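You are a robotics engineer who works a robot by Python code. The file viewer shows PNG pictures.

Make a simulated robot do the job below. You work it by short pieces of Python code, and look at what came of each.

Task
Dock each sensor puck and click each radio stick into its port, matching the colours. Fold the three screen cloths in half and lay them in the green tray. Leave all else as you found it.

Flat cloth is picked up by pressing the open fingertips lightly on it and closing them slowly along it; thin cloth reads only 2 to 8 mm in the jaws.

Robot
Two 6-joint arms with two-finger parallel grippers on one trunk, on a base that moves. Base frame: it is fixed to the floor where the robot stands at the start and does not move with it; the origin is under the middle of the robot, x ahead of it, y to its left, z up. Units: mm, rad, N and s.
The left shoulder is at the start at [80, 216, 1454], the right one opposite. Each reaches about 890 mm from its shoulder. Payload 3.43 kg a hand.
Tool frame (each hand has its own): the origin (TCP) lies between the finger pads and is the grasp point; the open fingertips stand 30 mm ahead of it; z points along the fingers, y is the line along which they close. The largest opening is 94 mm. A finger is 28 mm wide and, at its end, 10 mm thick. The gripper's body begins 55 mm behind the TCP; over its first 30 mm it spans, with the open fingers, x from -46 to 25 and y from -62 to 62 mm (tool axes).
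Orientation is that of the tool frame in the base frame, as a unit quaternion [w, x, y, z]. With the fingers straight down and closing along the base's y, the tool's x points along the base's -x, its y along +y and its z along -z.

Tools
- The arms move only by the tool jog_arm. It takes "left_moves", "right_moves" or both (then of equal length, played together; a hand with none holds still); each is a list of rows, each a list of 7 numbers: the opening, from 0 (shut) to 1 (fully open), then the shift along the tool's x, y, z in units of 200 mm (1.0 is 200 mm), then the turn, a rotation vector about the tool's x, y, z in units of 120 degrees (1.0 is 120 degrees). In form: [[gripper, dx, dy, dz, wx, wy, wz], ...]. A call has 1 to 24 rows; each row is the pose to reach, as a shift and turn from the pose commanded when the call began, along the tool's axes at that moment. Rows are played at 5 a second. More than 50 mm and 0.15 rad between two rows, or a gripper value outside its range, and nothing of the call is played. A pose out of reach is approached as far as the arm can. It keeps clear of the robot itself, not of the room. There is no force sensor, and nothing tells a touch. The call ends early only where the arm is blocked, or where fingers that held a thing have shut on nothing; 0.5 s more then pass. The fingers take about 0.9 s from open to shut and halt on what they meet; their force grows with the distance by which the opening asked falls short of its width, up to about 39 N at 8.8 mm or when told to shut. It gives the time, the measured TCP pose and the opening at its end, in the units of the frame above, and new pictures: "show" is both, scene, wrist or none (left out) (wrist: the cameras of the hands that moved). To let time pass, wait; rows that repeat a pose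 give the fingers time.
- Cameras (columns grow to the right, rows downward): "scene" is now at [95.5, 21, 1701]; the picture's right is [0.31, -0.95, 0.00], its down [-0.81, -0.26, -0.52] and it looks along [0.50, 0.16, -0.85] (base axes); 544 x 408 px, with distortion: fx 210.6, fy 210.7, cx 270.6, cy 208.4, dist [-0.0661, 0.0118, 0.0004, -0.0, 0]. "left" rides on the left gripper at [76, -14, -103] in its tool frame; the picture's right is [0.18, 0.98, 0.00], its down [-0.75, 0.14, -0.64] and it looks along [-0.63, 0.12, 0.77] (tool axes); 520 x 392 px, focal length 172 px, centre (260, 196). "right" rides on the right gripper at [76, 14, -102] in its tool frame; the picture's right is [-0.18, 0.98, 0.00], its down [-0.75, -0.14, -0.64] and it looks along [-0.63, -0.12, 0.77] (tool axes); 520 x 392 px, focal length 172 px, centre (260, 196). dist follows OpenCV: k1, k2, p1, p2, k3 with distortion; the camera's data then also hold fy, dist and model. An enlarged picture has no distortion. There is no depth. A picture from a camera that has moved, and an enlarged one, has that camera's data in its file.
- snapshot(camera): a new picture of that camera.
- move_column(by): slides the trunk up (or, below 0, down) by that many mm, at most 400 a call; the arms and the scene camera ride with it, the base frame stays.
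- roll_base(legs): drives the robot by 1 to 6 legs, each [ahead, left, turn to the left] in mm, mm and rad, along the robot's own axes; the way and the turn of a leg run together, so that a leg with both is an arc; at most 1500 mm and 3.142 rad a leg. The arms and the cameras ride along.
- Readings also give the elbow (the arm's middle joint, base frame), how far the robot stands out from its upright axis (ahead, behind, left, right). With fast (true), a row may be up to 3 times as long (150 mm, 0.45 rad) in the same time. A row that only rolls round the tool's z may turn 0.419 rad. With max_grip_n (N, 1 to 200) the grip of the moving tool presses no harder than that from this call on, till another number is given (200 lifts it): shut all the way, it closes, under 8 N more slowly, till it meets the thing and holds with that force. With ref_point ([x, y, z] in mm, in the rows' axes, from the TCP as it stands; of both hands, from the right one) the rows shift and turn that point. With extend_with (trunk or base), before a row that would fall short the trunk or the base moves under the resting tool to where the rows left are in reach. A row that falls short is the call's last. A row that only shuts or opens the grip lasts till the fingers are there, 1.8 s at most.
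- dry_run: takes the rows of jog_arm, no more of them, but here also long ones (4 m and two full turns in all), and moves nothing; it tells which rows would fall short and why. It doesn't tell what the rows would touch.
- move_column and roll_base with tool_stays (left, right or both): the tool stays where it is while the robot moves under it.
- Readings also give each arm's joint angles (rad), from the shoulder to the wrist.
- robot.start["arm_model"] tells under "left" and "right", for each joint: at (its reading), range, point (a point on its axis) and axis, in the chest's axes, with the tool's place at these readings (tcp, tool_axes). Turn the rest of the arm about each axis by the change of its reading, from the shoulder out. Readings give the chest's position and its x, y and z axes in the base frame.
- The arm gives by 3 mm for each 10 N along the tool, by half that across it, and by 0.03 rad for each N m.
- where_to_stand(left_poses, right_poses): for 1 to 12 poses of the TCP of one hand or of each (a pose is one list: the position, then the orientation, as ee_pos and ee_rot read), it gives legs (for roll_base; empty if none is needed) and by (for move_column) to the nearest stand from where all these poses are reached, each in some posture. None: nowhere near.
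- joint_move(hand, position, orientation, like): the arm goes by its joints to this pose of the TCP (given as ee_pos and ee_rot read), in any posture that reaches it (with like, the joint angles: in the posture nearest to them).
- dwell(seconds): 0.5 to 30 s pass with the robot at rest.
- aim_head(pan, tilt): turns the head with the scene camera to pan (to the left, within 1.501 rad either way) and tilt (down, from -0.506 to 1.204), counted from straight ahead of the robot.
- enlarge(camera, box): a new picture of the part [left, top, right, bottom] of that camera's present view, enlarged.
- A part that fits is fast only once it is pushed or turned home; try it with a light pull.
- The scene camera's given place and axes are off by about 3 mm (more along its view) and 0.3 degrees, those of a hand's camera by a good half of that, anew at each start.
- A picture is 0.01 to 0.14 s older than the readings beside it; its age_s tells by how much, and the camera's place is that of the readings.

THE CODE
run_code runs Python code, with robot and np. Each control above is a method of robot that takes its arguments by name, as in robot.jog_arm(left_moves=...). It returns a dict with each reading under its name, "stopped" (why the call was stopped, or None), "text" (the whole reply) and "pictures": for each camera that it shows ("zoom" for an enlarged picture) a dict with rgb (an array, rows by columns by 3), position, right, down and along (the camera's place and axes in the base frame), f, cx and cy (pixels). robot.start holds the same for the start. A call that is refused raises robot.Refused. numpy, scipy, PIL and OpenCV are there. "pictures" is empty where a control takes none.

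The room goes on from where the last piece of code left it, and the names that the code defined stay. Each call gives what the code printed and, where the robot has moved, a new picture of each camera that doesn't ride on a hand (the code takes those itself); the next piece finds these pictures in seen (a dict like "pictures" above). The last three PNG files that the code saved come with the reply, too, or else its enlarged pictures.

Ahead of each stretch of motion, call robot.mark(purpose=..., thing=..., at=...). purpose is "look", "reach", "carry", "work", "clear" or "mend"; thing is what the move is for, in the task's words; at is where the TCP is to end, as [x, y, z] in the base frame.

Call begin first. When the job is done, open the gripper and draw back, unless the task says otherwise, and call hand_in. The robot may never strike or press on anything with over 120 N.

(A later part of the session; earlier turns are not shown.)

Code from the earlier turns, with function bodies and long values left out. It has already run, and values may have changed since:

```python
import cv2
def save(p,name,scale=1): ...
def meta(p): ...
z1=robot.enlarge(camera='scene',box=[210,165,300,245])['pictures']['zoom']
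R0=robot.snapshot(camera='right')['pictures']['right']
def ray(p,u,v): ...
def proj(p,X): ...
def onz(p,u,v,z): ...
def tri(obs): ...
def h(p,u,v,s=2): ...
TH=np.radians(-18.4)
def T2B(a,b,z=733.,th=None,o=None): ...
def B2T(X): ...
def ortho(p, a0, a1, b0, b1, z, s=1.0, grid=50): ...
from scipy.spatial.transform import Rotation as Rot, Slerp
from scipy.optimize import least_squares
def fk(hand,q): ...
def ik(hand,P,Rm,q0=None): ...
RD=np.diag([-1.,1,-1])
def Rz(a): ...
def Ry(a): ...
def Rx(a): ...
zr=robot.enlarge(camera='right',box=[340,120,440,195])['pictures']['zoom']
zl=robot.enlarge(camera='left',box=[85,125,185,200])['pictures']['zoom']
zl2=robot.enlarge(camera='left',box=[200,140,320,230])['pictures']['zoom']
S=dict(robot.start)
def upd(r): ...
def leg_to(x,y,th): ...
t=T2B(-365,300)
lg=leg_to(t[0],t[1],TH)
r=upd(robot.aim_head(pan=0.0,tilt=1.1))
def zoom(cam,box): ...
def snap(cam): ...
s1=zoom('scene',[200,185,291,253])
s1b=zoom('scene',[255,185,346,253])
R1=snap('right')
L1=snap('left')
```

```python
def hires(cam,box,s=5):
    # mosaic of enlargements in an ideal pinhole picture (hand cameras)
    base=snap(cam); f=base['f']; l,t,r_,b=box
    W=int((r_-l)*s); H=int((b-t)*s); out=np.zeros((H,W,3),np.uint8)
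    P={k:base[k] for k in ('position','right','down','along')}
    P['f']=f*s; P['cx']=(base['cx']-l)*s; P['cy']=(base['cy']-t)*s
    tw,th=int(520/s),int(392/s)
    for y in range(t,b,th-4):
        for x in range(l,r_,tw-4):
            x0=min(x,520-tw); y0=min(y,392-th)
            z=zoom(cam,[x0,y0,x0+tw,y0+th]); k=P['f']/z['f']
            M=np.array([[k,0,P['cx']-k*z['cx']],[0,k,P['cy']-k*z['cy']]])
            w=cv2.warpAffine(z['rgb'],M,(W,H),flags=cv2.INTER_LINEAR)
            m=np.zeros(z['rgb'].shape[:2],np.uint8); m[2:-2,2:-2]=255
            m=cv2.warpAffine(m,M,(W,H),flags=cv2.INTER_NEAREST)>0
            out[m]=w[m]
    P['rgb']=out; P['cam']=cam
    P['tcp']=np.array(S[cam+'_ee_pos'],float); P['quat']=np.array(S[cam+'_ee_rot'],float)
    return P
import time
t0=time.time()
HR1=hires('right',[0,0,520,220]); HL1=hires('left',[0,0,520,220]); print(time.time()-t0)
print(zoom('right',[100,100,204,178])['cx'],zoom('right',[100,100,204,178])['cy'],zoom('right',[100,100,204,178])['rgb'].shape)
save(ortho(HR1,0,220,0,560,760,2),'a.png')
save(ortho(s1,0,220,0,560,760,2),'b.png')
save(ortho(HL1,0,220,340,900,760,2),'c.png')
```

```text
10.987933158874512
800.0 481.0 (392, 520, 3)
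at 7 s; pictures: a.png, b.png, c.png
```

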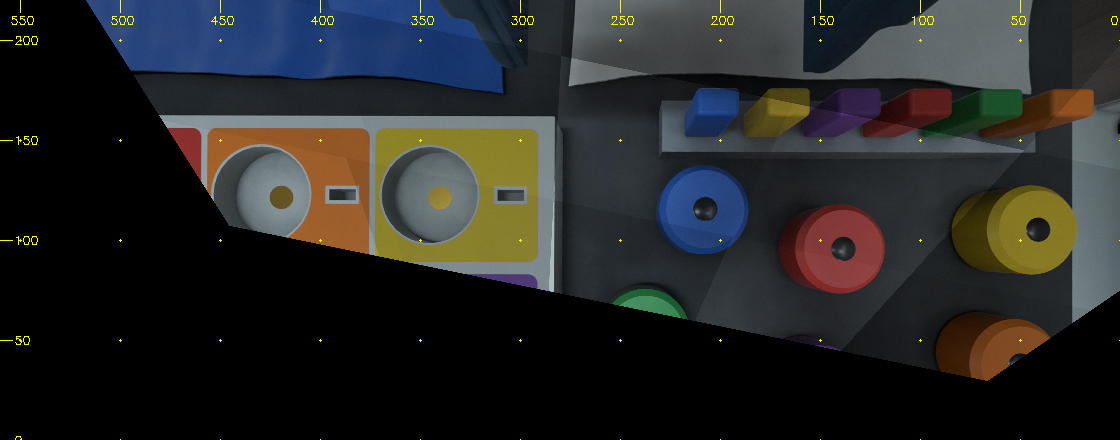

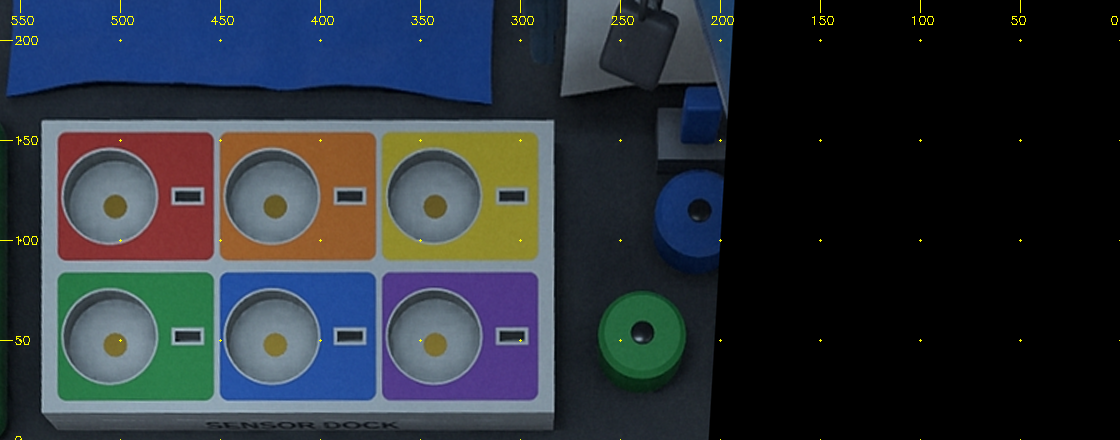

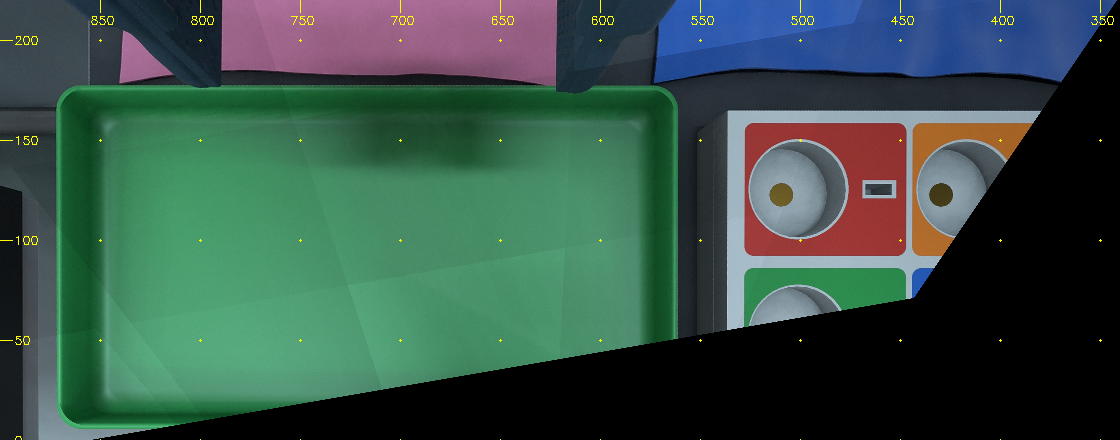

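```python
from scipy import ndimage as ndi
HUE={'red':(0,8),'orange':(13,6),'yellow':(27,8),'green':(68,16),'blue':(109,10),'purple':(135,12)}
def cmask(im,c,smin=90,vmin=25):
    hsv=cv2.cvtColor(im,cv2.COLOR_RGB2HSV).astype(int); h0,w=HUE[c]
    dh=np.abs((hsv[...,0]-h0+90)%180-90)
    return (dh<=w)&(hsv[...,1]>smin)&(hsv[...,2]>vmin)
DOCK={'purple':(0,0),'blue':(0,1),'green':(0,2),'yellow':(1,0),'orange':(1,1),'red':(1,2)}
def dockfeat(p,z=764,s=5,verbose=True):
    out={}
    for c,(i,j) in DOCK.items():
        ac=52+70*i; bc=330+80.5*j; a0,a1,b0,b1=ac-45,ac+45,bc-52,bc+52
        im=cv2.GaussianBlur(ortho(p,a0,a1,b0,b1,z,s,grid=0),(0,0),1.0)
        hsv=cv2.cvtColor(im,cv2.COLOR_RGB2HSV)
        m0=cmask(im,c,smin=100)
        if m0.sum()<2000: continue
        thr=np.median(hsv[...,1][m0])*0.55
        m=cmask(im,c,smin=thr)
        lab,n=ndi.label(~m)
        for k in range(1,n+1):
            mk=ndi.binary_fill_holes(lab==k); A=mk.sum()/s/s
            if A<80: continue
            ys,xs=np.nonzero(mk)
            if ys.min()==0 or xs.min()==0 or ys.max()==mk.shape[0]-1 or xs.max()==mk.shape[1]-1: continue
            if (im[mk].max(1)==0).any(): continue
            a=a1-(ys.mean()+.5)/s; b=b1-(xs.mean()+.5)/s; ha=(np.ptp(ys)+1)/s; wb=(np.ptp(xs)+1)/s
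            kind=None
            if 110<A<200 and 14<wb<20 and 7<ha<12: kind='port'
            if 1650<A<2150 and abs(ha-wb)<3: kind='well'
            if kind:
                out[kind+'_'+c]=proj(p,T2B(a,b,z))[0]
                if verbose: print('  ',kind,c,round(a,1),round(b,1),'size',ha,wb,round(A))
    return out
VIEWS=[]
def addview(p,cam,feat): VIEWS.append((p,cam,feat))
for p,cam in ((s1,'scene'),(HR1,'right'),(HL1,'left'),(zl2,'left'),(z1,'scene0')):
    print(cam); addview(p,cam,dockfeat(p))
```

```text
scene
   well purple 50.3 342.7 size 48.4 48.6 1838
   port purple 50.4 303.9 size 9.2 16.6 146
   well blue 50.2 423.4 size 48.0 48.2 1815
   port blue 50.3 384.5 size 8.6 16.2 137
   well green 50.2 504.1 size 48.4 48.4 1836
   port green 50.3 465.2 size 9.0 16.4 146
   well yellow 120.1 342.8 size 49.0 48.8 1870
   port yellow 120.1 303.9 size 9.4 17.0 156
   well orange 120.0 423.4 size 48.8 48.8 1867
   port orange 120.1 384.5 size 9.4 16.8 156
   well red 120.0 504.1 size 48.8 48.8 1866
   port red 120.1 465.2 size 9.4 16.8 155
right
   well yellow 122.0 343.3 size 49.6 49.4 1917
   port yellow 121.9 303.5 size 9.0 17.0 152
   port orange 122.1 386.0 size 9.0 17.0 151
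left
   well red 124.4 503.8 size 49.6 49.6 1926
   port red 124.4 464.1 size 9.2 17.0 154
left
   well purple 55.2 346.3 size 49.4 49.4 1908
   port purple 55.2 306.8 size 9.2 16.8 154
   well blue 55.3 428.4 size 49.4 49.4 1901
   port blue 55.3 388.8 size 9.2 16.8 149
   well green 55.5 510.6 size 49.6 49.6 1924
   port green 55.5 471.1 size 9.4 17.0 157
   well yellow 126.4 346.3 size 50.0 49.8 1950
   port yellow 126.3 306.7 size 9.8 17.2 165
   well orange 126.5 428.5 size 50.2 50.0 1952
   port orange 126.4 388.9 size 9.8 17.2 164
   well red 126.7 510.7 size 50.2 50.0 1963
   port red 126.6 471.1 size 10.0 17.4 167
scene0
   port purple 48.0 301.5 size 9.4 16.8 150
   port blue 47.9 382.0 size 9.0 16.4 140
   port yellow 117.6 301.4 size 10.0 17.4 161
   port orange 117.5 381.9 size 9.8 17.2 162
   port red 117.4 462.5 size 9.8 17.4 163
at 7 s; pictures: none, as the robot has not moved
```

```python
CAL={'scene':np.zeros(6),'left':np.zeros(6),'right':np.zeros(6)}
def corr(p,c,extra=None):
    Rc=np.stack([p['right'],p['down'],p['along']],1)
    q=dict(p); q['position']=p['position']+Rc@c[:3]
    Rn=Rc@Rot.from_rotvec(np.array(c[3:6])/1000).as_matrix()
    if extra is not None:
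        q['position']=q['position']+extra[:3]; Rn=Rot.from_rotvec(np.array(extra[3:6])/1000).as_matrix()@Rn
    q['right'],q['down'],q['along']=Rn.T
    return q
def dockpt(d,name):
    kind,c=name.split('_'); i,j=DOCK[c]
    a=i*d[4]; b=j*d[5]-(d[6] if kind=='port' else 0); th=TH+d[3]/1000
    return np.array([d[0]+a*np.cos(th)-b*np.sin(th),d[1]+a*np.sin(th)+b*np.cos(th),d[2]])
D=np.r_[T2B(53,344,766),0,70.5,81.5,39.3]
PTS={}
def bundle(views,verbose=True,posn=0.5):
    global D
    names=sorted({k for _,_,f in views for k in f if not k.startswith(('well_','port_'))})
    for n in names:
        if n not in PTS:
            obs=[(p,*f[n]) for p,_,f in views if n in f]; PTS[n]=tri(obs)[0] if len(obs)>1 else onz(*obs[0],760)
    nv=len(views)
    x0=np.r_[D,CAL['scene'],CAL['left'],CAL['right'],np.zeros(6*nv),np.ravel([PTS[n] for n in names])]
    def unpack(x): return x[:7],{'scene':x[7:13],'left':x[13:19],'right':x[19:25]},x[25:25+6*nv].reshape(nv,6),dict(zip(names,x[25+6*nv:].reshape(-1,3)))
    def f(x,rep=False):
        d,cal,ex,pts=unpack(x); res=[]
        for k,(p,cam,ft) in enumerate(views):
            q=corr(p,cal[cam.rstrip('0')],ex[k]); rr=[]
            for n,uv in ft.items():
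                X=pts[n] if n in pts else dockpt(d,n)
                o,dr=ray(q,*uv); e=np.cross(X-o,dr)
                sg=(0.15 if n not in pts else 0.5)*(2 if cam.startswith('scene') else 1)
                rr.append(e/sg)
                if rep and np.linalg.norm(e)>0.6: print('   resid',k,cam,n,np.linalg.norm(e).round(2))
            res+=rr
            res.append(ex[k]/np.array([posn]*3+[1.0]*3))
        res.append(cal['scene']/np.array([3,3,6,5,5,5.]))
        for h_ in ('left','right'): res.append(cal[h_]/np.array([1.7,1.7,3,3,3,3.]))
        return np.concatenate(res)
    s=least_squares(f,x0)
    d,cal,ex,pts=unpack(s.x); D=d.copy()
    for k in cal: CAL[k]=cal[k].copy()
    PTS.update(pts)
    if verbose:
        f(s.x,True); C=np.linalg.pinv(s.jac.T@s.jac); sd=np.sqrt(np.diag(C))
        print('cost',round(s.cost,1),'dock',B2T(d[:3]),d[3:],'sd',sd[:7])
        for k in cal: print(k,cal[k])
        print('sd right',sd[19:25]); print('view offsets'); print(ex)
    return ex
ex=bundle(VIEWS)
```

```text
cost 2.6 dock [ 51.82 342.81 767.12] [-1.48 70.15 81.06 39.06] sd [1.33 1.15 1.72 1.87 0.17 0.17 0.1 ]
scene [-0.23 -0.6  -6.25  3.27  0.91  1.8 ]
left [-1.26 -1.06 -0.1   2.05 -1.12  0.25]
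right [ 0.88  0.13  0.14 -0.11  0.57 -0.12]
sd right [1.15 1.26 1.82 2.94 2.73 2.45]
view offsets
[[-0.07  0.09 -0.01  0.3   0.26  0.1 ]
 [ 0.05  0.06  0.    0.03 -0.03  0.05]
 [-0.   -0.07  0.03 -0.07 -0.   -0.01]
 [-0.07 -0.05 -0.09 -0.06  0.23 -0.09]
 [ 0.1  -0.02  0.06 -0.03 -0.51 -0.19]]
at 7 s; pictures: none, as the robot has not moved
```

```python
PK0={'orange':(41,58),'purple':(28,154),'yellow':(106,50),'red':(96,143),'green':(53,239),'blue':(115,210)}
def puckfeat(p,cam,z=764,s=6,guess=PK0,verbose=True):
    out={}; q=corr(p,CAL[cam.rstrip('0')])
    for c,(ac,bc) in guess.items():
        a0,a1,b0,b1=ac-18,ac+18,bc-18,bc+18
        im=cv2.GaussianBlur(ortho(q,a0,a1,b0,b1,z,s,grid=0),(0,0),1.0)
        m0=cmask(im,c,smin=100)
        if m0.mean()<0.5: continue
        ch=im.max(2).astype(int)-im.min(2); thr=np.median(ch[m0])*0.5
        lab,n=ndi.label(ch<thr)
        for k in range(1,n+1):
            mk=ndi.binary_fill_holes(lab==k); A=mk.sum()/s/s; ys,xs=np.nonzero(mk)
            if not 70<A<170 or ys.min()==0 or xs.min()==0 or ys.max()==mk.shape[0]-1 or xs.max()==mk.shape[1]-1: continue
            a=a1-(ys.mean()+.5)/s; b=b1-(xs.mean()+.5)/s
            out['dome_'+c]=proj(q,T2B(a,b,z))[0]
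            if verbose: print('  ',c,round(a,1),round(b,1),round(A))
    return out
VIEWS=[]
for p,cam in ((s1,'scene'),(HR1,'right'),(HL1,'left'),(zl2,'left'),(z1,'scene0'),(zr,'right'),(zl,'left'),(R0,'right'),(s1b,'scene')):
    print(cam); ft=dockfeat(p,766,verbose=False) if p is not R0 else {}; ft.update(puckfeat(p,cam)); addview(p,cam,ft)
bundle(VIEWS)
for k,v in PTS.items(): print(k,B2T(v))
save(HR1['rgb'][300:1000,350:1550],'a.png')
save(ortho(corr(HR1,CAL['right']),40,220,20,300,763,4,grid=20),'b.png')
```

```text
scene
   green 55.1 238.1 102
   blue 116.3 209.2 103
right
   yellow 105.5 46.3 110
   red 96.0 141.5 110
   blue 115.4 209.1 109
left
left
scene0
   orange 39.1 56.6 104
   purple 26.1 152.2 97
   yellow 105.2 47.9 105
   red 95.6 142.5 102
   green 54.0 238.6 96
   blue 115.1 209.7 92
right
   yellow 105.6 47.7 105
   red 96.2 142.3 105
   blue 115.5 209.3 102
left
   purple 27.3 152.2 105
   yellow 106.7 47.6 108
   red 97.1 142.3 109
right
   orange 38.9 55.4 75
scene
   yellow 106.7 47.8 107
   green 55.3 238.3 103
   blue 116.5 209.4 102
cost 3.6 dock [ 52.   342.71 767.21] [-1.58 70.17 81.08 39.07] sd [1.27 1.13 1.68 1.72 0.16 0.15 0.1 ]
scene [-0.38 -0.4  -6.57  3.45  1.18  2.  ]
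left [-1.39 -1.01 -0.17  1.96 -1.12  0.34]
right [ 0.91  0.16  0.42 -1.03  1.52  0.26]
sd right [1.09 1.24 1.76 2.63 1.88 1.87]
view offsets
[[-0.01  0.05 -0.01  0.17  0.07  0.14]
 [-0.11  0.03 -0.1  -0.01  0.1   0.14]
 [ 0.15 -0.08  0.04 -0.09 -0.14  0.13]
 [-0.09 -0.08 -0.04 -0.08  0.14 -0.09]
 [ 0.1  -0.03  0.07 -0.03 -0.55 -0.22]
 [ 0.03  0.03  0.04  0.07 -0.06  0.01]
 [-0.13 -0.03 -0.05  0.01  0.21 -0.14]
 [ 0.12  0.05  0.06  0.11 -0.17 -0.06]
 [-0.07  0.05 -0.01  0.15  0.21 -0.02]]
dome_blue [115.68 209.45 764.74]
dome_green [ 54.58 238.34 764.79]
dome_orange [ 39.49  56.18 763.92]
dome_purple [ 26.84 152.1  764.52]
dome_red [ 96.34 142.34 764.77]
dome_yellow [105.81  47.82 764.82]
at 7 s; pictures: a.png, b.png
```

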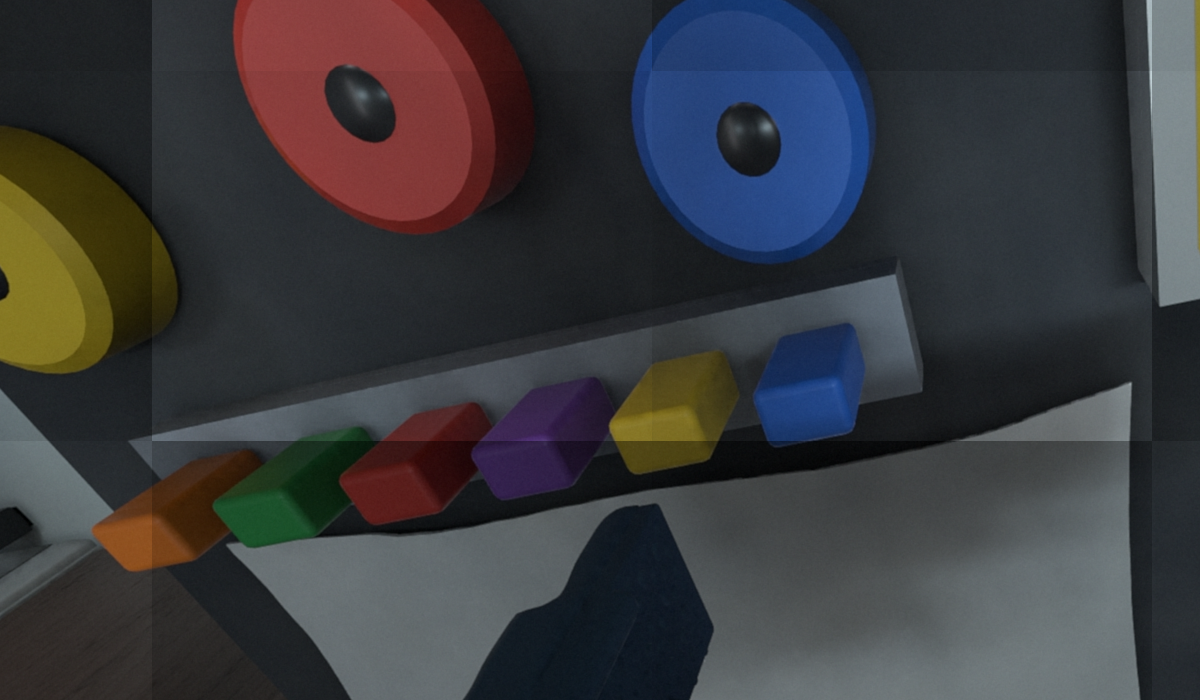

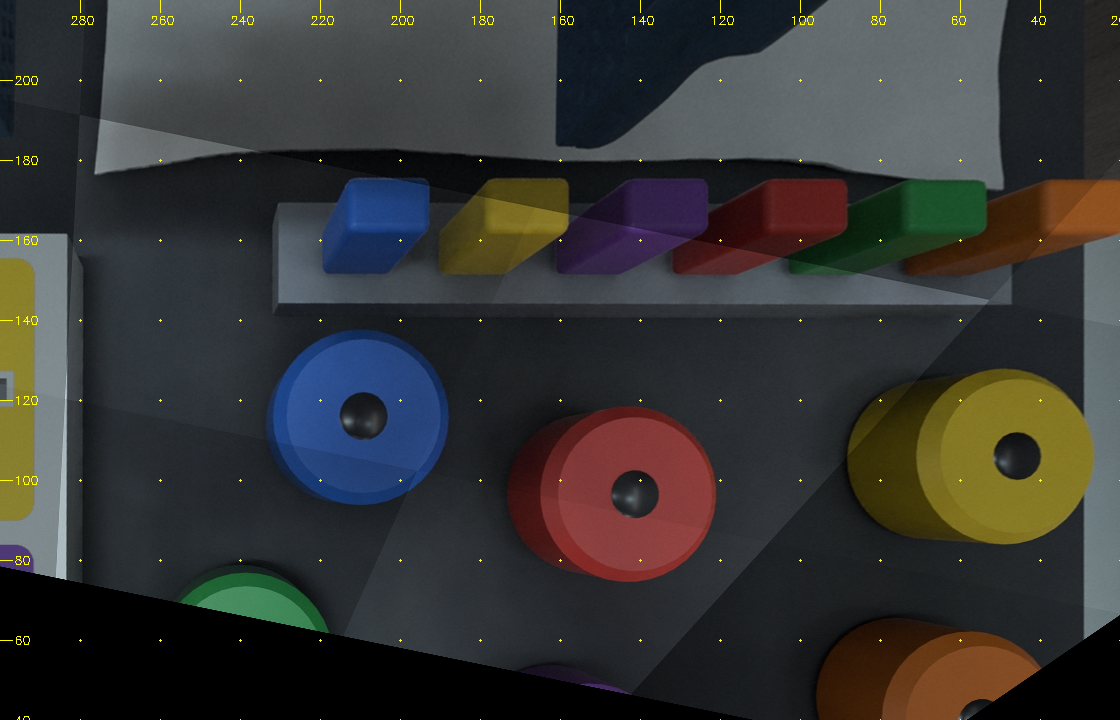

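```python
def q2R(q): return Rot.from_quat([q[1],q[2],q[3],q[0]]).as_matrix()
def R2q(R): q=Rot.from_matrix(R).as_quat(); return [q[3],q[0],q[1],q[2]]
def meas(h_): return np.array(S[h_+'_ee_pos'],float),q2R(S[h_+'_ee_rot'])
CMD={h_:list(meas(h_))+[1.0] for h_ in ('left','right')}
def resync(h_): CMD[h_][0],CMD[h_][1]=meas(h_)
def TR(yaw=0,pitch=0,roll=0):
    # tool down, yaw (deg) from the table's axes; pitch>0: fingertips lean away from the robot (+a); roll>0: fingertips lean to +b
    return Rz(TH)@Rx(np.radians(roll))@Ry(-np.radians(pitch))@Rz(np.radians(yaw))@RD
def blend(pts,rad):
    pts=[np.array(p,float) for p in pts]; out=[pts[0]]; idx=[0]
    for i in range(1,len(pts)-1):
        a,b,c=pts[i-1],pts[i],pts[i+1]; la=np.linalg.norm(b-a); lc=np.linalg.norm(c-b)
        r_=rad[i-1] if hasattr(rad,'__len__') else rad
        ra=min(r_,la*(0.5 if i>1 else 0.8)); rc=min(r_,lc*(0.5 if i<len(pts)-2 else 0.8))
        p0=b+(a-b)*ra/max(la,1e-6); p2=b+(c-b)*rc/max(lc,1e-6)
        for k,t in enumerate(np.linspace(0,1,11)):
            out.append((1-t)**2*p0+2*t*(1-t)*b+t*t*p2)
            if k==5: idx.append(len(out)-1)
    out.append(pts[-1]); idx.append(len(out)-1)
    out=np.array(out); s=np.r_[0,np.cumsum(np.linalg.norm(np.diff(out,axis=0),axis=1)+1e-6)]
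    return out,s,s[idx]
def plan(h_,wps,v=44,v0=16,v1=10,acc=16,rad=35,n=None,wmax=0.13):
    # wps: list of (pos,R or None,grip or None); returns list of (pos,R,grip), one a row
    P0,R0_,g0=CMD[h_]; pts=[P0]+[w[0] for w in wps]; Rs=[R0_]; gs=[g0]
    for w in wps:
        Rs.append(w[1] if len(w)>1 and w[1] is not None else Rs[-1]); gs.append(w[2] if len(w)>2 and w[2] is not None else gs[-1])
    out,s,sk=blend(pts,rad); L=s[-1]
    ss=np.linspace(0,L,400)
    vv=np.minimum(v,np.minimum(np.sqrt((v0*.6)**2+2*acc*ss),np.sqrt((v1*.5)**2+2*acc*0.7*(L-ss))))
    for k in range(len(Rs)-1):
        rv=Rot.from_matrix(Rs[k].T@Rs[k+1]).as_rotvec(); ang=np.linalg.norm(rv)
        if ang>1e-3:
            m=(ss>=sk[k]-1e-9)&(ss<=sk[k+1]+1e-9); vv[m]=np.minimum(vv[m],wmax*(sk[k+1]-sk[k])/ang)
    tt=np.r_[0,np.cumsum(np.diff(ss)/(0.5*(vv[1:]+vv[:-1])))]
    N=max(1,int(np.ceil(tt[-1]))) if n is None else n
    si=np.interp(np.linspace(0,tt[-1],N+1)[1:],tt,ss); si=np.clip(si,0,L)
    sl=Slerp(sk,Rot.from_matrix(np.array(Rs)))
    return [(np.array([np.interp(x,s,out[:,k]) for k in range(3)]),sl(min(x,sk[-1])).as_matrix(),float(np.interp(x,sk,gs))) for x in si]
def torows(h_,seq):
    P0,R0_,_=CMD[h_]
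    return [[float(np.clip(g,0,1))]+[float(x) for x in R0_.T@(p-P0)/200]+[float(x) for x in Rot.from_matrix(R0_.T@R).as_rotvec()/np.radians(120)] for p,R,g in seq]
def status(h_):
    p,R=meas(h_); e=p-CMD[h_][0]
    print(h_,'t',S['time'],'at',B2T(p),'err(table axes)',Rz(-TH)@e,'rot err mrad',(Rz(-TH)@Rot.from_matrix(R@CMD[h_][1].T).as_rotvec()*1000).round(0),'w',S[h_+'_gripper_width'])
def play(left=None,right=None,quiet=False,**kw):
    seqs={k:list(s) for k,s in (('left',left),('right',right)) if s is not None}
    N=max(len(s) for s in seqs.values())
    for s in seqs.values(): s+=[s[-1]]*(N-len(s))
    for i in range(0,N,24):
        args={k+'_moves':torows(k,s[i:i+24]) for k,s in seqs.items()}
        r=upd(robot.jog_arm(**args,**kw))
        for k,s in seqs.items(): CMD[k]=list(s[i:i+24][-1])
        if r.get('stopped') or 'short' in r['text']: print(r['text']); break
    if not quiet:
        for k in seqs: status(k)
    return r
def go(h_,wps,kw={},**k): return play(**{h_:plan(h_,wps,**k)},**kw)
def grip(h_,w,**kw): return play(**{h_:[(CMD[h_][0],CMD[h_][1],w/94)]},**kw)
def dry(left=None,right=None):
    args={k+'_moves':torows(k,s[:24]) for k,s in (('left',left),('right',right)) if s is not None}
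    print(robot.dry_run(**args)['text'])
def mark(purpose,thing,P): robot.mark(purpose=purpose,thing=thing,at=[round(float(x),1) for x in P])
def pk(c,z): X=PTS['dome_'+c].copy(); X[2]=z; return X
def well(c,z): X=dockpt(D,'well_'+c); X[2]=z; return X
print(B2T(CMD['right'][0]),B2T(np.array(S['chest position'])))
dry(right=[(X,TR(),0.6) for c in DOCK for X in (pk(c,785),pk(c,842),well(c,842),well(c,798))])
sq=plan('right',[(pk('blue',832),TR(),56/94),(pk('blue',806),)],rad=25)
for p,R,g in sq: print(B2T(p),round(g,2))
mark('reach','blue sensor puck',pk('blue',785.5))
r=play(right=sq); print(r['text'])
HR2=hires('right',[60,0,520,230]); save(HR2,'a.png',0.5)
```

```text
[173.97 235.14 848.8 ] [-355.04  293.01 1333.6 ]
every row is in reach
[161.96 229.84 845.34] 0.91
[140.26 220.28 839.08] 0.75
[121.28 211.92 828.46] 0.6
[115.84 209.52 814.06] 0.6
[115.68 209.45 806.  ] 0.6
right t 8.3 at [114.7  209.62 806.1 ] err(table axes) [-0.98  0.17  0.1 ] rot err mrad [ 0.  0. -4.] w 55.9
time: 8.3
left_ee_pos: [844.7, 705.9, 888.8]
left_ee_rot: [0.001, 0.168, 0.986, 0.0]
left_gripper_width: 93.9
left_joint angles: [0.435, 0.318, 0.0, 1.665, 0.0, -1.981, -0.435]
left_elbow: [540.0, 676.0, 1001.0]
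right_ee_pos: [665.2, 256.8, 806.1]
right_ee_rot: [0.0, 0.162, 0.987, 0.0]
right_gripper_width: 55.9
right_joint angles: [-0.344, 0.168, 0.0, 1.609, 0.0, -1.777, 0.33]
right_elbow: [347.0, 255.0, 983.0]
right joints allow a turn about the tool's z of: [2.618, -3.316]
trunk travel left (down, up): [-665.0, 175.0]
robot x, y, heading: [249.4, 484.6, -0.335]
stands out: [540.0, 350.0, 470.0, 350.0]
chest position: [245.8, 484.2, 1333.6]
chest axes: [[0.9438, -0.3305, -0.0002], [0.3305, 0.9438, -0.0001], [0.0002, 0.0, 1.0]]
head pan, tilt: [0.0, 1.1]
at 8 s; pictures: scene, a.png
```

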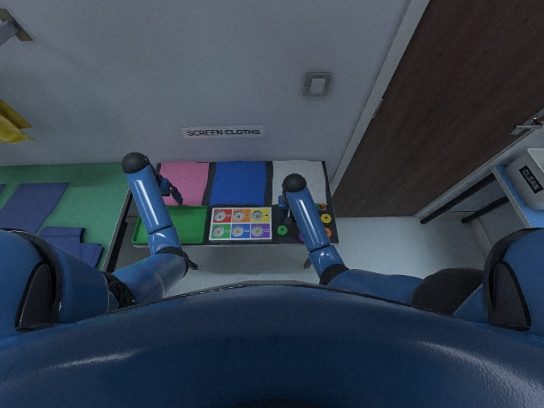

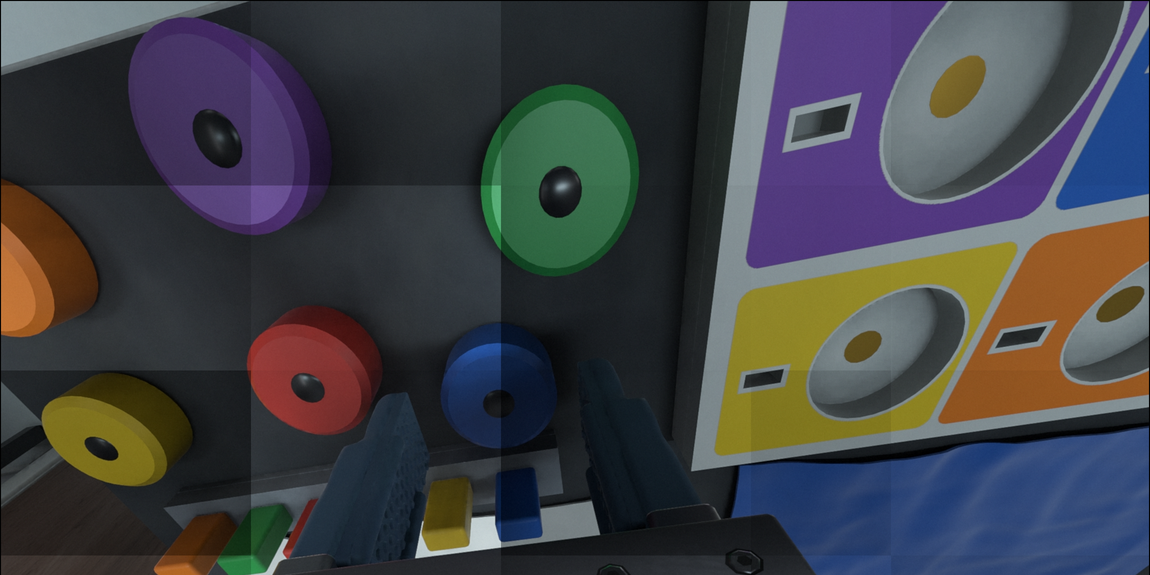

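```python
ft=dockfeat(corr(HR2,CAL['right']),767,verbose=False); ft.update(puckfeat(HR2,'right',764.7)); addview(HR2,'right',ft); print(list(ft))
bundle(VIEWS)
for k,v in PTS.items(): print(k,B2T(v))
def toolview(p,z,x0=-40,x1=40,y0=-60,y1=60,s=8,grid=10,cal=True):
    # rectified onto a plane of the tool frame (z const); right = +y, up = +x
    q=corr(p,CAL[p['cam']]) if cal else p; R=toolR(p)
    H=int((x1-x0)*s);W=int((y1-y0)*s)
    xx,yy=np.meshgrid(x1-(np.arange(H)+.5)/s,y0+(np.arange(W)+.5)/s,indexing='ij')
    X=np.stack([xx,yy,np.full_like(xx,z)],-1).reshape(-1,3)@R.T+p['tcp']
    uv=proj(q,X).reshape(H,W,2).astype(np.float32); im=np.ascontiguousarray(cv2.remap(p['rgb'],uv[...,0],uv[...,1],cv2.INTER_CUBIC))
    if grid:
        im=np.clip(im*1.8,0,255).astype(np.uint8)
        for x in range(int(np.ceil(x0/grid)*grid),x1,grid):
            cv2.putText(im,str(x),(2,int((x1-x)*s)+4),0,0.4,(255,255,0),1)
            for y in range(int(np.ceil(y0/grid)*grid),y1,grid): cv2.circle(im,(int((y-y0)*s),int((x1-x)*s)),1,(255,255,0),-1)
        for y in range(int(np.ceil(y0/grid)*grid),y1,grid): cv2.putText(im,str(y),(int((y-y0)*s)-8,12),0,0.4,(255,255,0),1)
    return im
def camR(p): return np.stack([p['right'],p['down'],p['along']],1)
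for P_ in (HR1,HR2): print(q2R(P_['quat']).T@(P_['position']-P_['tcp'])); print((q2R(P_['quat']).T@camR(P_)).round(4)*1000)
print(q2R(HL1['quat']).T@(HL1['position']-HL1['tcp'])); print((q2R(HL1['quat']).T@camR(HL1)).round(4)*1000)
toolR=lambda p:q2R(p['quat'])
save(toolview(HR2,30),'a.png'); save(toolview(HR1,30,y0=-70,y1=70),'b.png')
```

```text
purple 26.9 152.0 111
   yellow 106.0 47.7 107
   red 96.6 142.3 109
   green 54.8 238.4 109
   blue 116.0 209.6 110
['port_purple', 'well_yellow', 'port_yellow', 'port_orange', 'dome_purple', 'dome_yellow', 'dome_red', 'dome_green', 'dome_blue']
cost 4.1 dock [ 52.08 342.74 767.16] [-1.76 70.13 81.07 39.06] sd [1.25 1.1  1.66 1.64 0.15 0.15 0.1 ]
scene [-0.47 -0.58 -6.35  3.29  1.24  2.1 ]
left [-1.48 -0.93 -0.04  2.11 -1.09  0.5 ]
right [ 0.83  0.02  0.19 -1.9   1.7   0.3 ]
sd right [1.05 1.22 1.71 2.34 1.61 1.61]
view offsets
[[-0.01  0.05 -0.02  0.18  0.09  0.12]
 [-0.01  0.02 -0.13 -0.1   0.06  0.01]
 [ 0.13 -0.06  0.03 -0.07 -0.12  0.11]
 [-0.06 -0.04 -0.06  0.    0.17 -0.07]
 [ 0.11 -0.03  0.07 -0.02 -0.58 -0.22]
 [ 0.01  0.03  0.03  0.06 -0.04  0.01]
 [-0.12 -0.08 -0.02 -0.08  0.19 -0.16]
 [ 0.12  0.05  0.06  0.11 -0.17 -0.06]
 [-0.07  0.05 -0.    0.15  0.23 -0.02]
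 [-0.11  0.01  0.04  0.06 -0.07  0.13]]
dome_blue [115.68 209.49 764.94]
dome_green [ 54.54 238.36 764.9 ]
dome_orange [ 39.51  56.25 763.92]
dome_purple [ 26.72 152.09 764.93]
dome_red [ 96.32 142.32 764.94]
dome_yellow [105.78  47.83 764.97]
[  76.72   13.84 -103.25]
[[-182.3 -754.8 -630.2]
 [ 983.2 -140.  -116.7]
 [  -0.2 -640.9  767.6]]
[  76.83   13.76 -103.  ]
[[-181.8 -754.2 -631. ]
 [ 983.4 -138.6 -117.6]
 [   1.3 -641.8  766.8]]
[  76.39  -14.55 -102.96]
[[ 186.  -754.5 -629.4]
 [ 982.6  142.6  119.4]
 [  -0.3 -640.7  767.9]]
at 8 s; pictures: a.png, b.png
```

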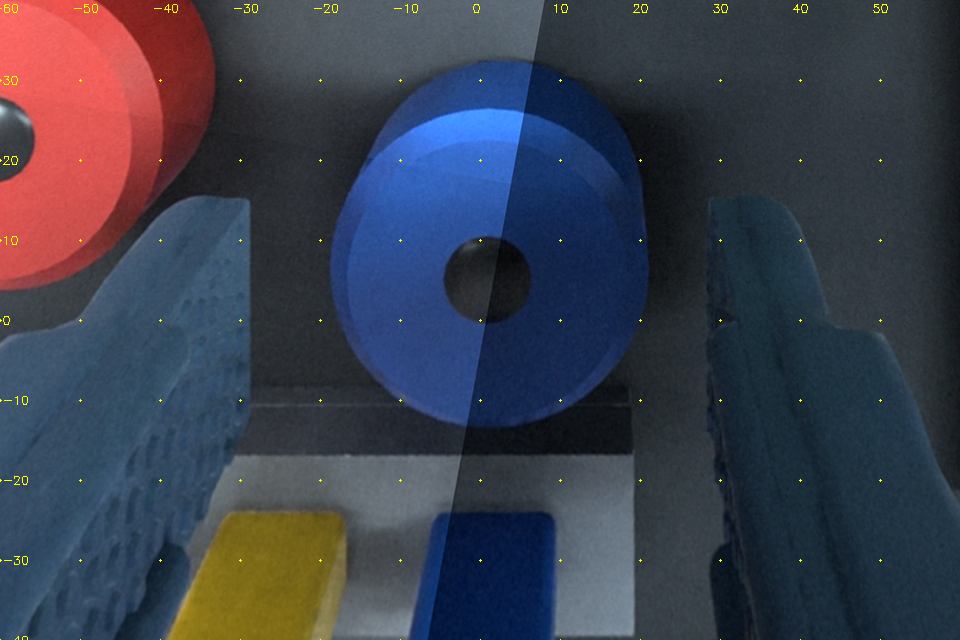

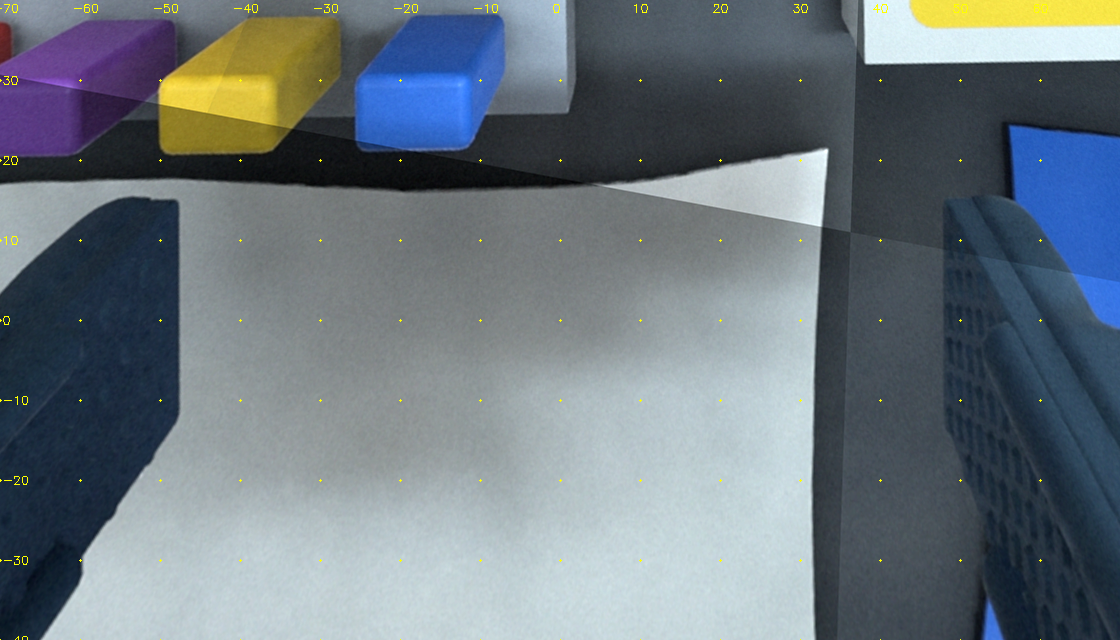

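```python
TIPS=[]
def addtip(p,w,x,y):
    X=toolR(p)@np.array([x,y,30.])+p['tcp']; TIPS.append((p,w,np.sign(y),proj(corr(p,CAL[p['cam']]),X)[0]))
addtip(HR2,55.9,1.6,-28.7); addtip(HR2,55.9,1.4,28.5); addtip(HR1,93.9,1.6,-47.6); addtip(HR1,93.9,1.2,48.0)
def bundle(views,verbose=True,posn=0.5):
    global D
    names=sorted({k for _,_,f in views for k in f if not k.startswith(('well_','port_'))})
    for n in names:
        if n not in PTS:
            obs=[(p,*f[n]) for p,_,f in views if n in f]; PTS[n]=tri(obs)[0] if len(obs)>1 else onz(*obs[0],760)
    nv=len(views)
    x0=np.r_[D,CAL['scene'],CAL['left'],CAL['right'],np.zeros(6*nv),np.ravel([PTS[n] for n in names]),0]
    def unpack(x): return x[:7],{'scene':x[7:13],'left':x[13:19],'right':x[19:25]},x[25:25+6*nv].reshape(nv,6),dict(zip(names,x[25+6*nv:-1].reshape(-1,3)))
    def f(x,rep=False):
        d,cal,ex,pts=unpack(x); res=[]
        for k,(p,cam,ft) in enumerate(views):
            q=corr(p,cal[cam.rstrip('0')],ex[k]); rr=[]
            for n,uv in ft.items():
                X=pts[n] if n in pts else dockpt(d,n)
                o,dr=ray(q,*uv); e=np.cross(X-o,dr)
                sg=(0.15 if n not in pts else 0.5)*(2 if cam.startswith('scene') else 1)
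                rr.append(e/sg)
                if rep and np.linalg.norm(e)>0.6: print('   resid',k,cam,n,np.linalg.norm(e).round(2))
            res+=rr
            res.append(ex[k]/np.array([posn]*3+[1.0]*3))
        for p,w,sg,uv in TIPS:
            o,dr=ray(corr(p,cal[p['cam']]),*uv); X=toolR(p)@np.array([0,sg*(w/2+x[-1]),30.])+p['tcp']; e=toolR(p).T@np.cross(X-o,dr)
            res.append(e/np.array([0.25,0.8,0.25]))
            if rep: print('   tip',e)
        res.append([x[-1]/0.5])
        res.append(cal['scene']/np.array([3,3,6,5,5,5.]))
        for h_ in ('left','right'): res.append(cal[h_]/np.array([1.7,1.7,3,3,3,3.]))
        return np.concatenate(res)
    s=least_squares(f,x0)
    d,cal,ex,pts=unpack(s.x); D=d.copy()
    for k in cal: CAL[k]=cal[k].copy()
    PTS.update(pts)
    if verbose:
        f(s.x,True); C=np.linalg.pinv(s.jac.T@s.jac); sd=np.sqrt(np.diag(C))
        print('cost',round(s.cost,1),'dock',B2T(d[:3]),d[3:],'sd',sd[:7],'tipdelta',s.x[-1].round(2))
        for k in cal: print(k,cal[k])
        print('sd right',sd[19:25]); print('last view offsets',ex[-1])
    return ex
bundle(VIEWS)
for k,v in PTS.items(): print(k,B2T(v))
```

```text
tip [0.08 0.18 0.11]
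   tip [0.11 0.03 0.06]
   tip [-0.09  0.17  0.03]
   tip [-0.18 -0.13 -0.07]
cost 6.4 dock [ 53.83 342.52 766.42] [-1.58 70.08 80.98 39.02] sd [0.68 0.53 1.07 1.57 0.15 0.14 0.09] tipdelta 0.49
scene [-0.76 -1.21 -4.11  3.73  1.94  1.79]
left [-2.27 -0.5   1.81  1.77 -1.56  0.17]
right [ 1.09  0.84  2.04 -2.11  1.46 -0.03]
sd right [0.3  0.48 1.11 2.31 1.6  1.52]
last view offsets [-0.16  0.05  0.08  0.11 -0.08  0.12]
dome_blue [117.38 209.41 764.3 ]
dome_green [ 56.3  238.24 764.2 ]
dome_orange [ 41.27  56.38 763.35]
dome_purple [ 28.51 152.08 764.26]
dome_red [ 98.05 142.33 764.32]
dome_yellow [107.5   47.93 764.39]
at 8 s; pictures: none, as the robot has not moved
```

```python
ZG=784.5
go('right',[(pk('blue',ZG)+T2B(0.6,0,0)-T2B(0,0,0),)],v=14,v0=12,v1=6)
grip('right',0,max_grip_n=25)
mark('carry','blue sensor puck',well('blue',797))
p0=CMD['right'][0].copy(); 
go('right',[(np.r_[p0[:2],838],),(well('blue',838),),(well('blue',817),)],rad=30)
HR3=hires('right',[100,0,420,230]); save(HR3,'a.png',0.6); save(toolview(HR3,21),'b.png')
```

```text
right t 9.2 at [117.45 209.59 784.2 ] err(table axes) [-0.53  0.17 -0.3 ] rot err mrad [ 0.  0. -4.] w 55.9
right t 10.5 at [117.64 209.65 784.7 ] err(table axes) [-0.34  0.24  0.2 ] rot err mrad [ 0.  0. -4.] w 42.6
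right t 12.7 at [ 53.38 423.4  816.8 ] err(table axes) [-0.57 -0.1  -0.2 ] rot err mrad [ 0.  0. -4.] w 42.6
at 13 s; pictures: scene, a.png, b.png
```

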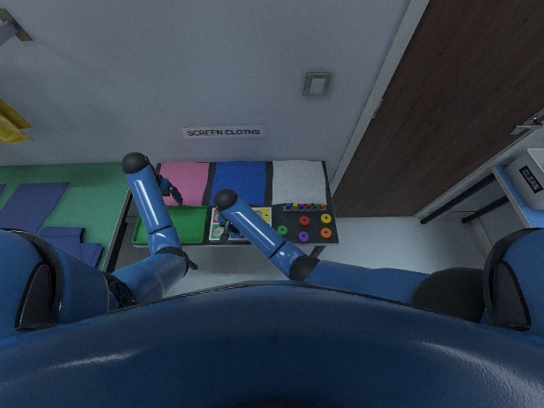

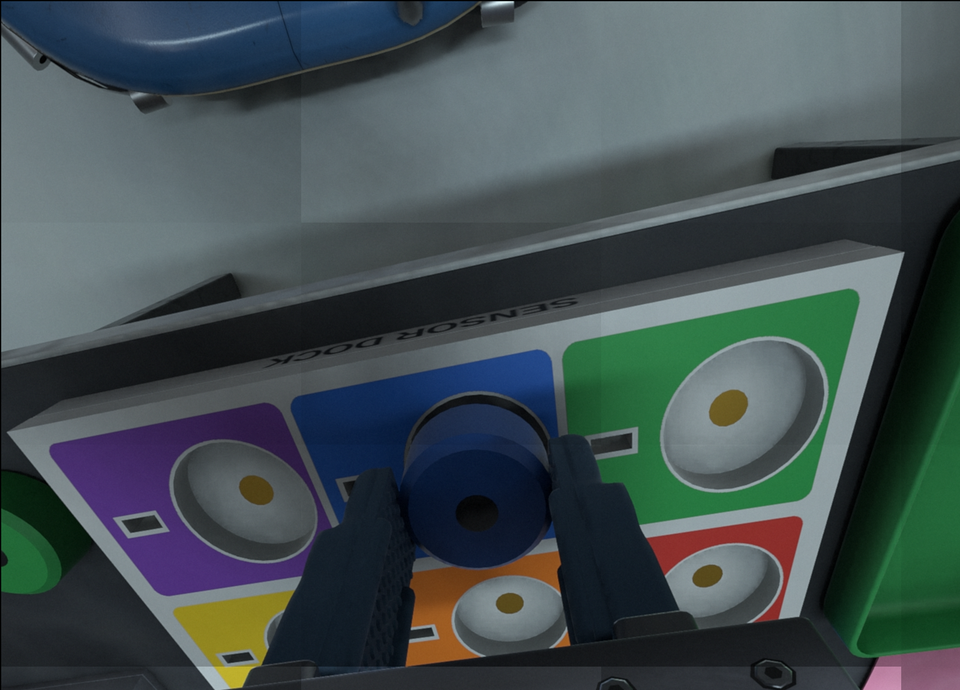

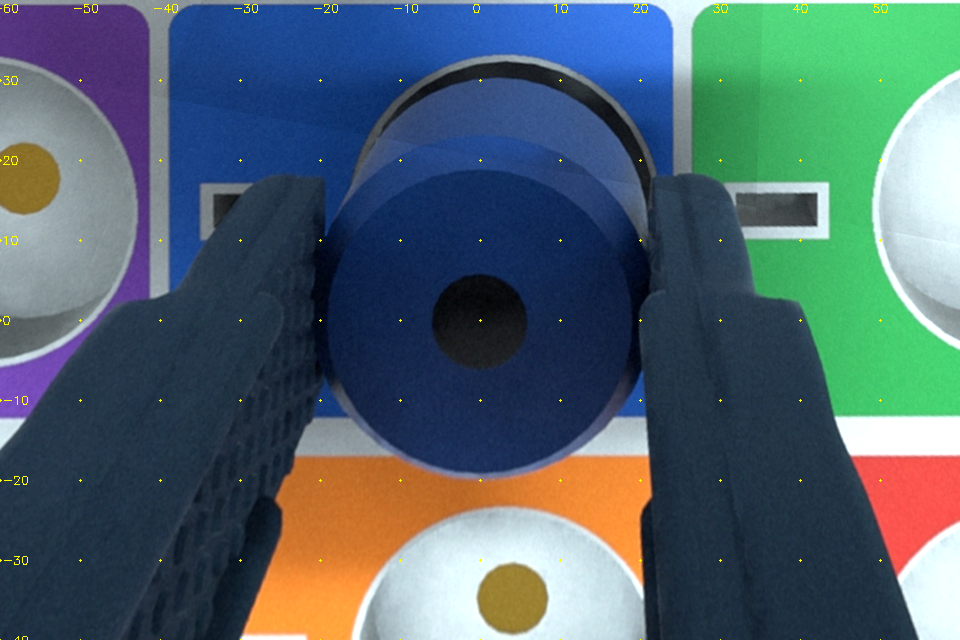

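```python
ft=dockfeat(corr(HR3,CAL['right']),D[2],verbose=True)
for k in ft: print(k,B2T(dockpt(D,k)))
addview(HR3,'right',ft); bundle(VIEWS)
def goldfeat(p,cam,z=754,s=6):
    q=corr(p,CAL[cam.rstrip('0')]); out={}
    for c in DOCK:
        ac,bc,_=B2T(well(c,0)); a0,a1,b0,b1=ac-10,ac+10,bc-10,bc+10
        im=cv2.GaussianBlur(ortho(q,a0,a1,b0,b1,z,s,grid=0),(0,0),1.0); hsv=cv2.cvtColor(im,cv2.COLOR_RGB2HSV)
        m=(hsv[...,1]>90)&(hsv[...,0]>12)&(hsv[...,0]<35); A=m.sum()/s/s
        if 90<A<140:
            ys,xs=np.nonzero(m); X=T2B(a1-(ys.mean()+.5)/s,b1-(xs.mean()+.5)/s,z); o=q['position']; d=X-o
            t=((well(c,0)-o)[:2]@d[:2])/(d[:2]@d[:2]); print(c,'gold z',(o+t*d)[2].round(2),A)
goldfeat(HR3,'right'); goldfeat(HR2,'right'); goldfeat(HR1,'right')
save(ortho(corr(HR3,CAL['right']),0,120,340,500,D[2],7,grid=10),'a.png')
print(B2T(well('blue',D[2])))
```

```text
well purple 54.1 342.7 size 48.6 48.6 1850
   port purple 54.1 303.7 size 9.0 16.6 149
   well green 54.5 504.8 size 48.6 48.4 1846
   port yellow 124.2 303.5 size 9.4 16.6 152
well_purple [ 53.83 342.52 766.42]
port_purple [ 53.77 303.5  766.42]
well_green [ 54.08 504.47 766.42]
port_yellow [123.85 303.39 766.42]
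   tip [0.08 0.19 0.11]
   tip [0.11 0.03 0.06]
   tip [-0.1   0.19  0.03]
   tip [-0.18 -0.13 -0.07]
cost 6.7 dock [ 53.93 342.63 766.42] [-2.1  70.07 80.99 39.02] sd [0.62 0.44 1.01 1.3  0.13 0.12 0.08] tipdelta 0.49
scene [-0.81 -1.35 -4.15  3.64  1.94  2.24]
left [-2.23 -0.31  1.89  1.86 -1.59  0.56]
right [ 1.11  0.85  2.04 -1.98  1.29  0.14]
sd right [0.27 0.44 1.1  1.88 1.39 1.21]
last view offsets [-0.17 -0.07 -0.06 -0.1   0.15  0.05]
purple gold z 755.15 107.41666666666667
green gold z 755.84 106.22222222222223
orange gold z 755.36 101.69444444444444
red gold z 755.45 102.08333333333333
purple gold z 755.15 110.77777777777777
yellow gold z 755.06 107.05555555555556
yellow gold z 755.34 110.91666666666667
orange gold z 755.31 107.6388888888889
[ 54.1  423.62 766.42]
at 13 s; pictures: a.png
```

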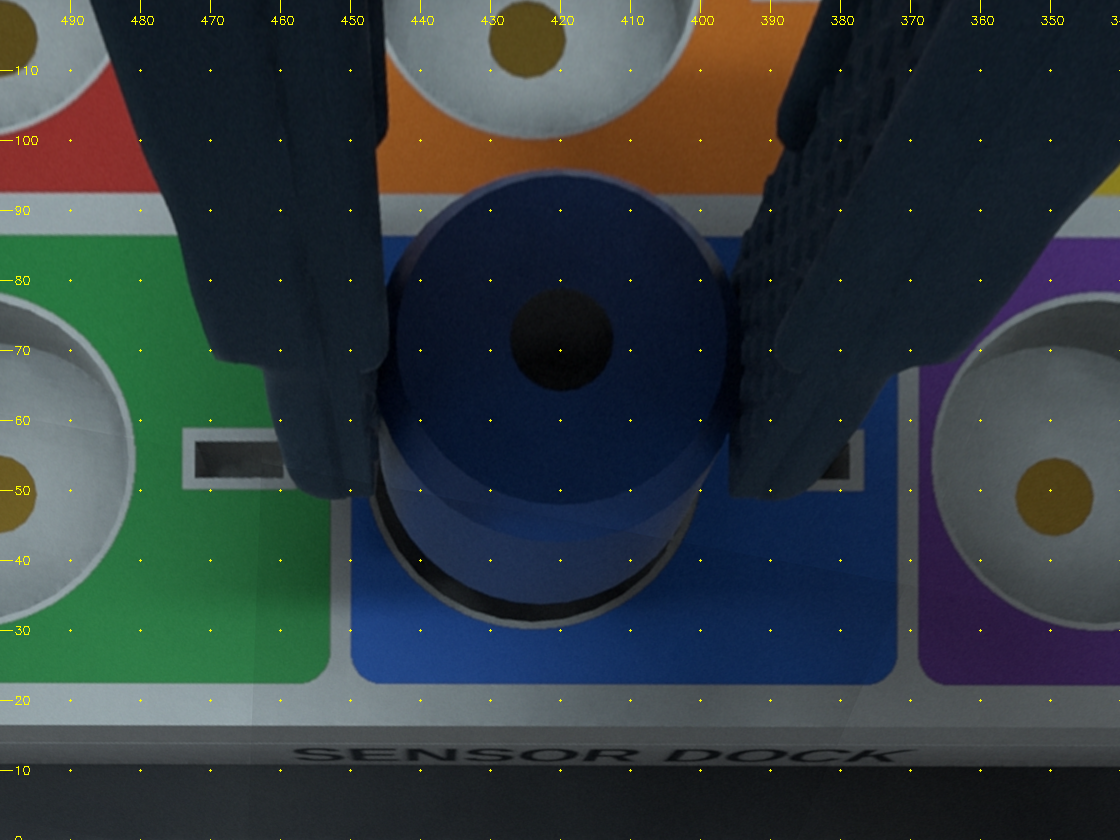

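```python
BI=T2B(0.5,0,0)-T2B(0,0,0)
go('right',[(well('blue',796.5)+BI,)],v=8,v0=10,v1=4)
HR4=hires('right',[190,90,330,210]); save(toolview(HR4,21),'a.png')
```

```text
right t 13.7 at [ 53.92 423.68 800.7 ] err(table axes) [-0.68  0.06  4.2 ] rot err mrad [-2. -0. -4.] w 42.6
at 14 s; pictures: scene, a.png
```

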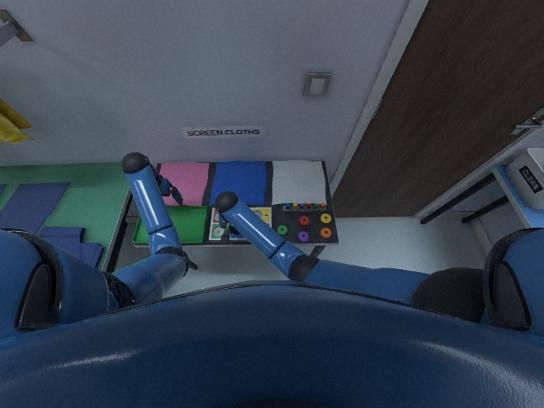

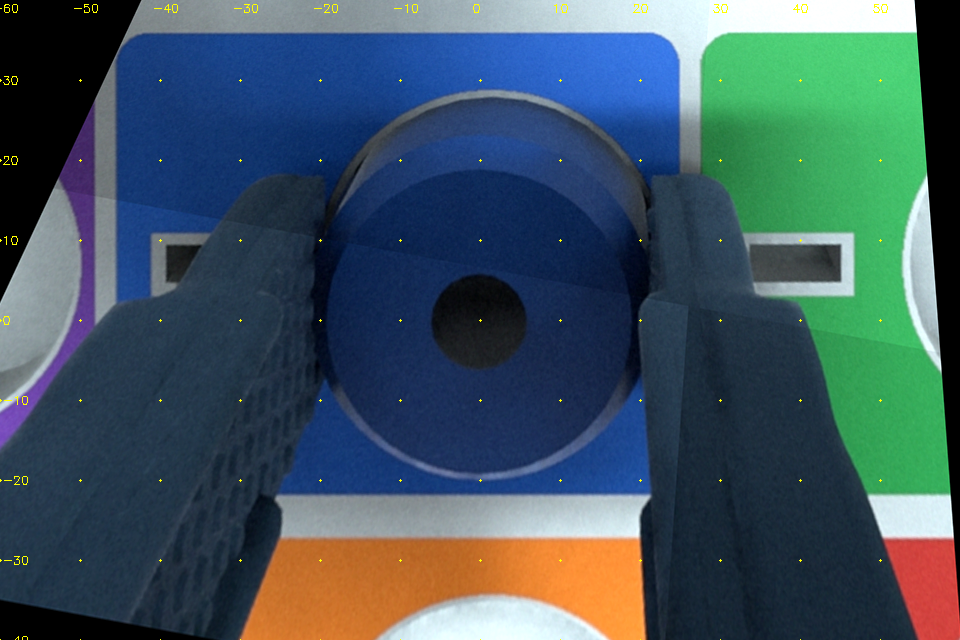

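```python
qL=corr(HL1,CAL['left']); qR=corr(HR2,CAL['right']); qR1=corr(HR1,CAL['right'])
print(B2T(qL['position']),B2T(qR['position']),B2T(qR1['position']))
save(np.clip(ortho(qL,90,180,470,570,D[2],10,grid=10)*1.5,0,255).astype(np.uint8),'a.png')
save(np.clip(ortho(qR,30,170,255,385,D[2],7,grid=10)*1.5,0,255).astype(np.uint8),'b.png')
save(np.clip(ortho(qR,60,190,20,180,763.6,6,grid=10)*2.0,0,255).astype(np.uint8),'c.png')
```

```text
[ 67.69 677.03 989.95] [ 40.07 224.44 908.08] [ 99.64 251.28 950.98]
at 14 s; pictures: a.png, b.png, c.png
```

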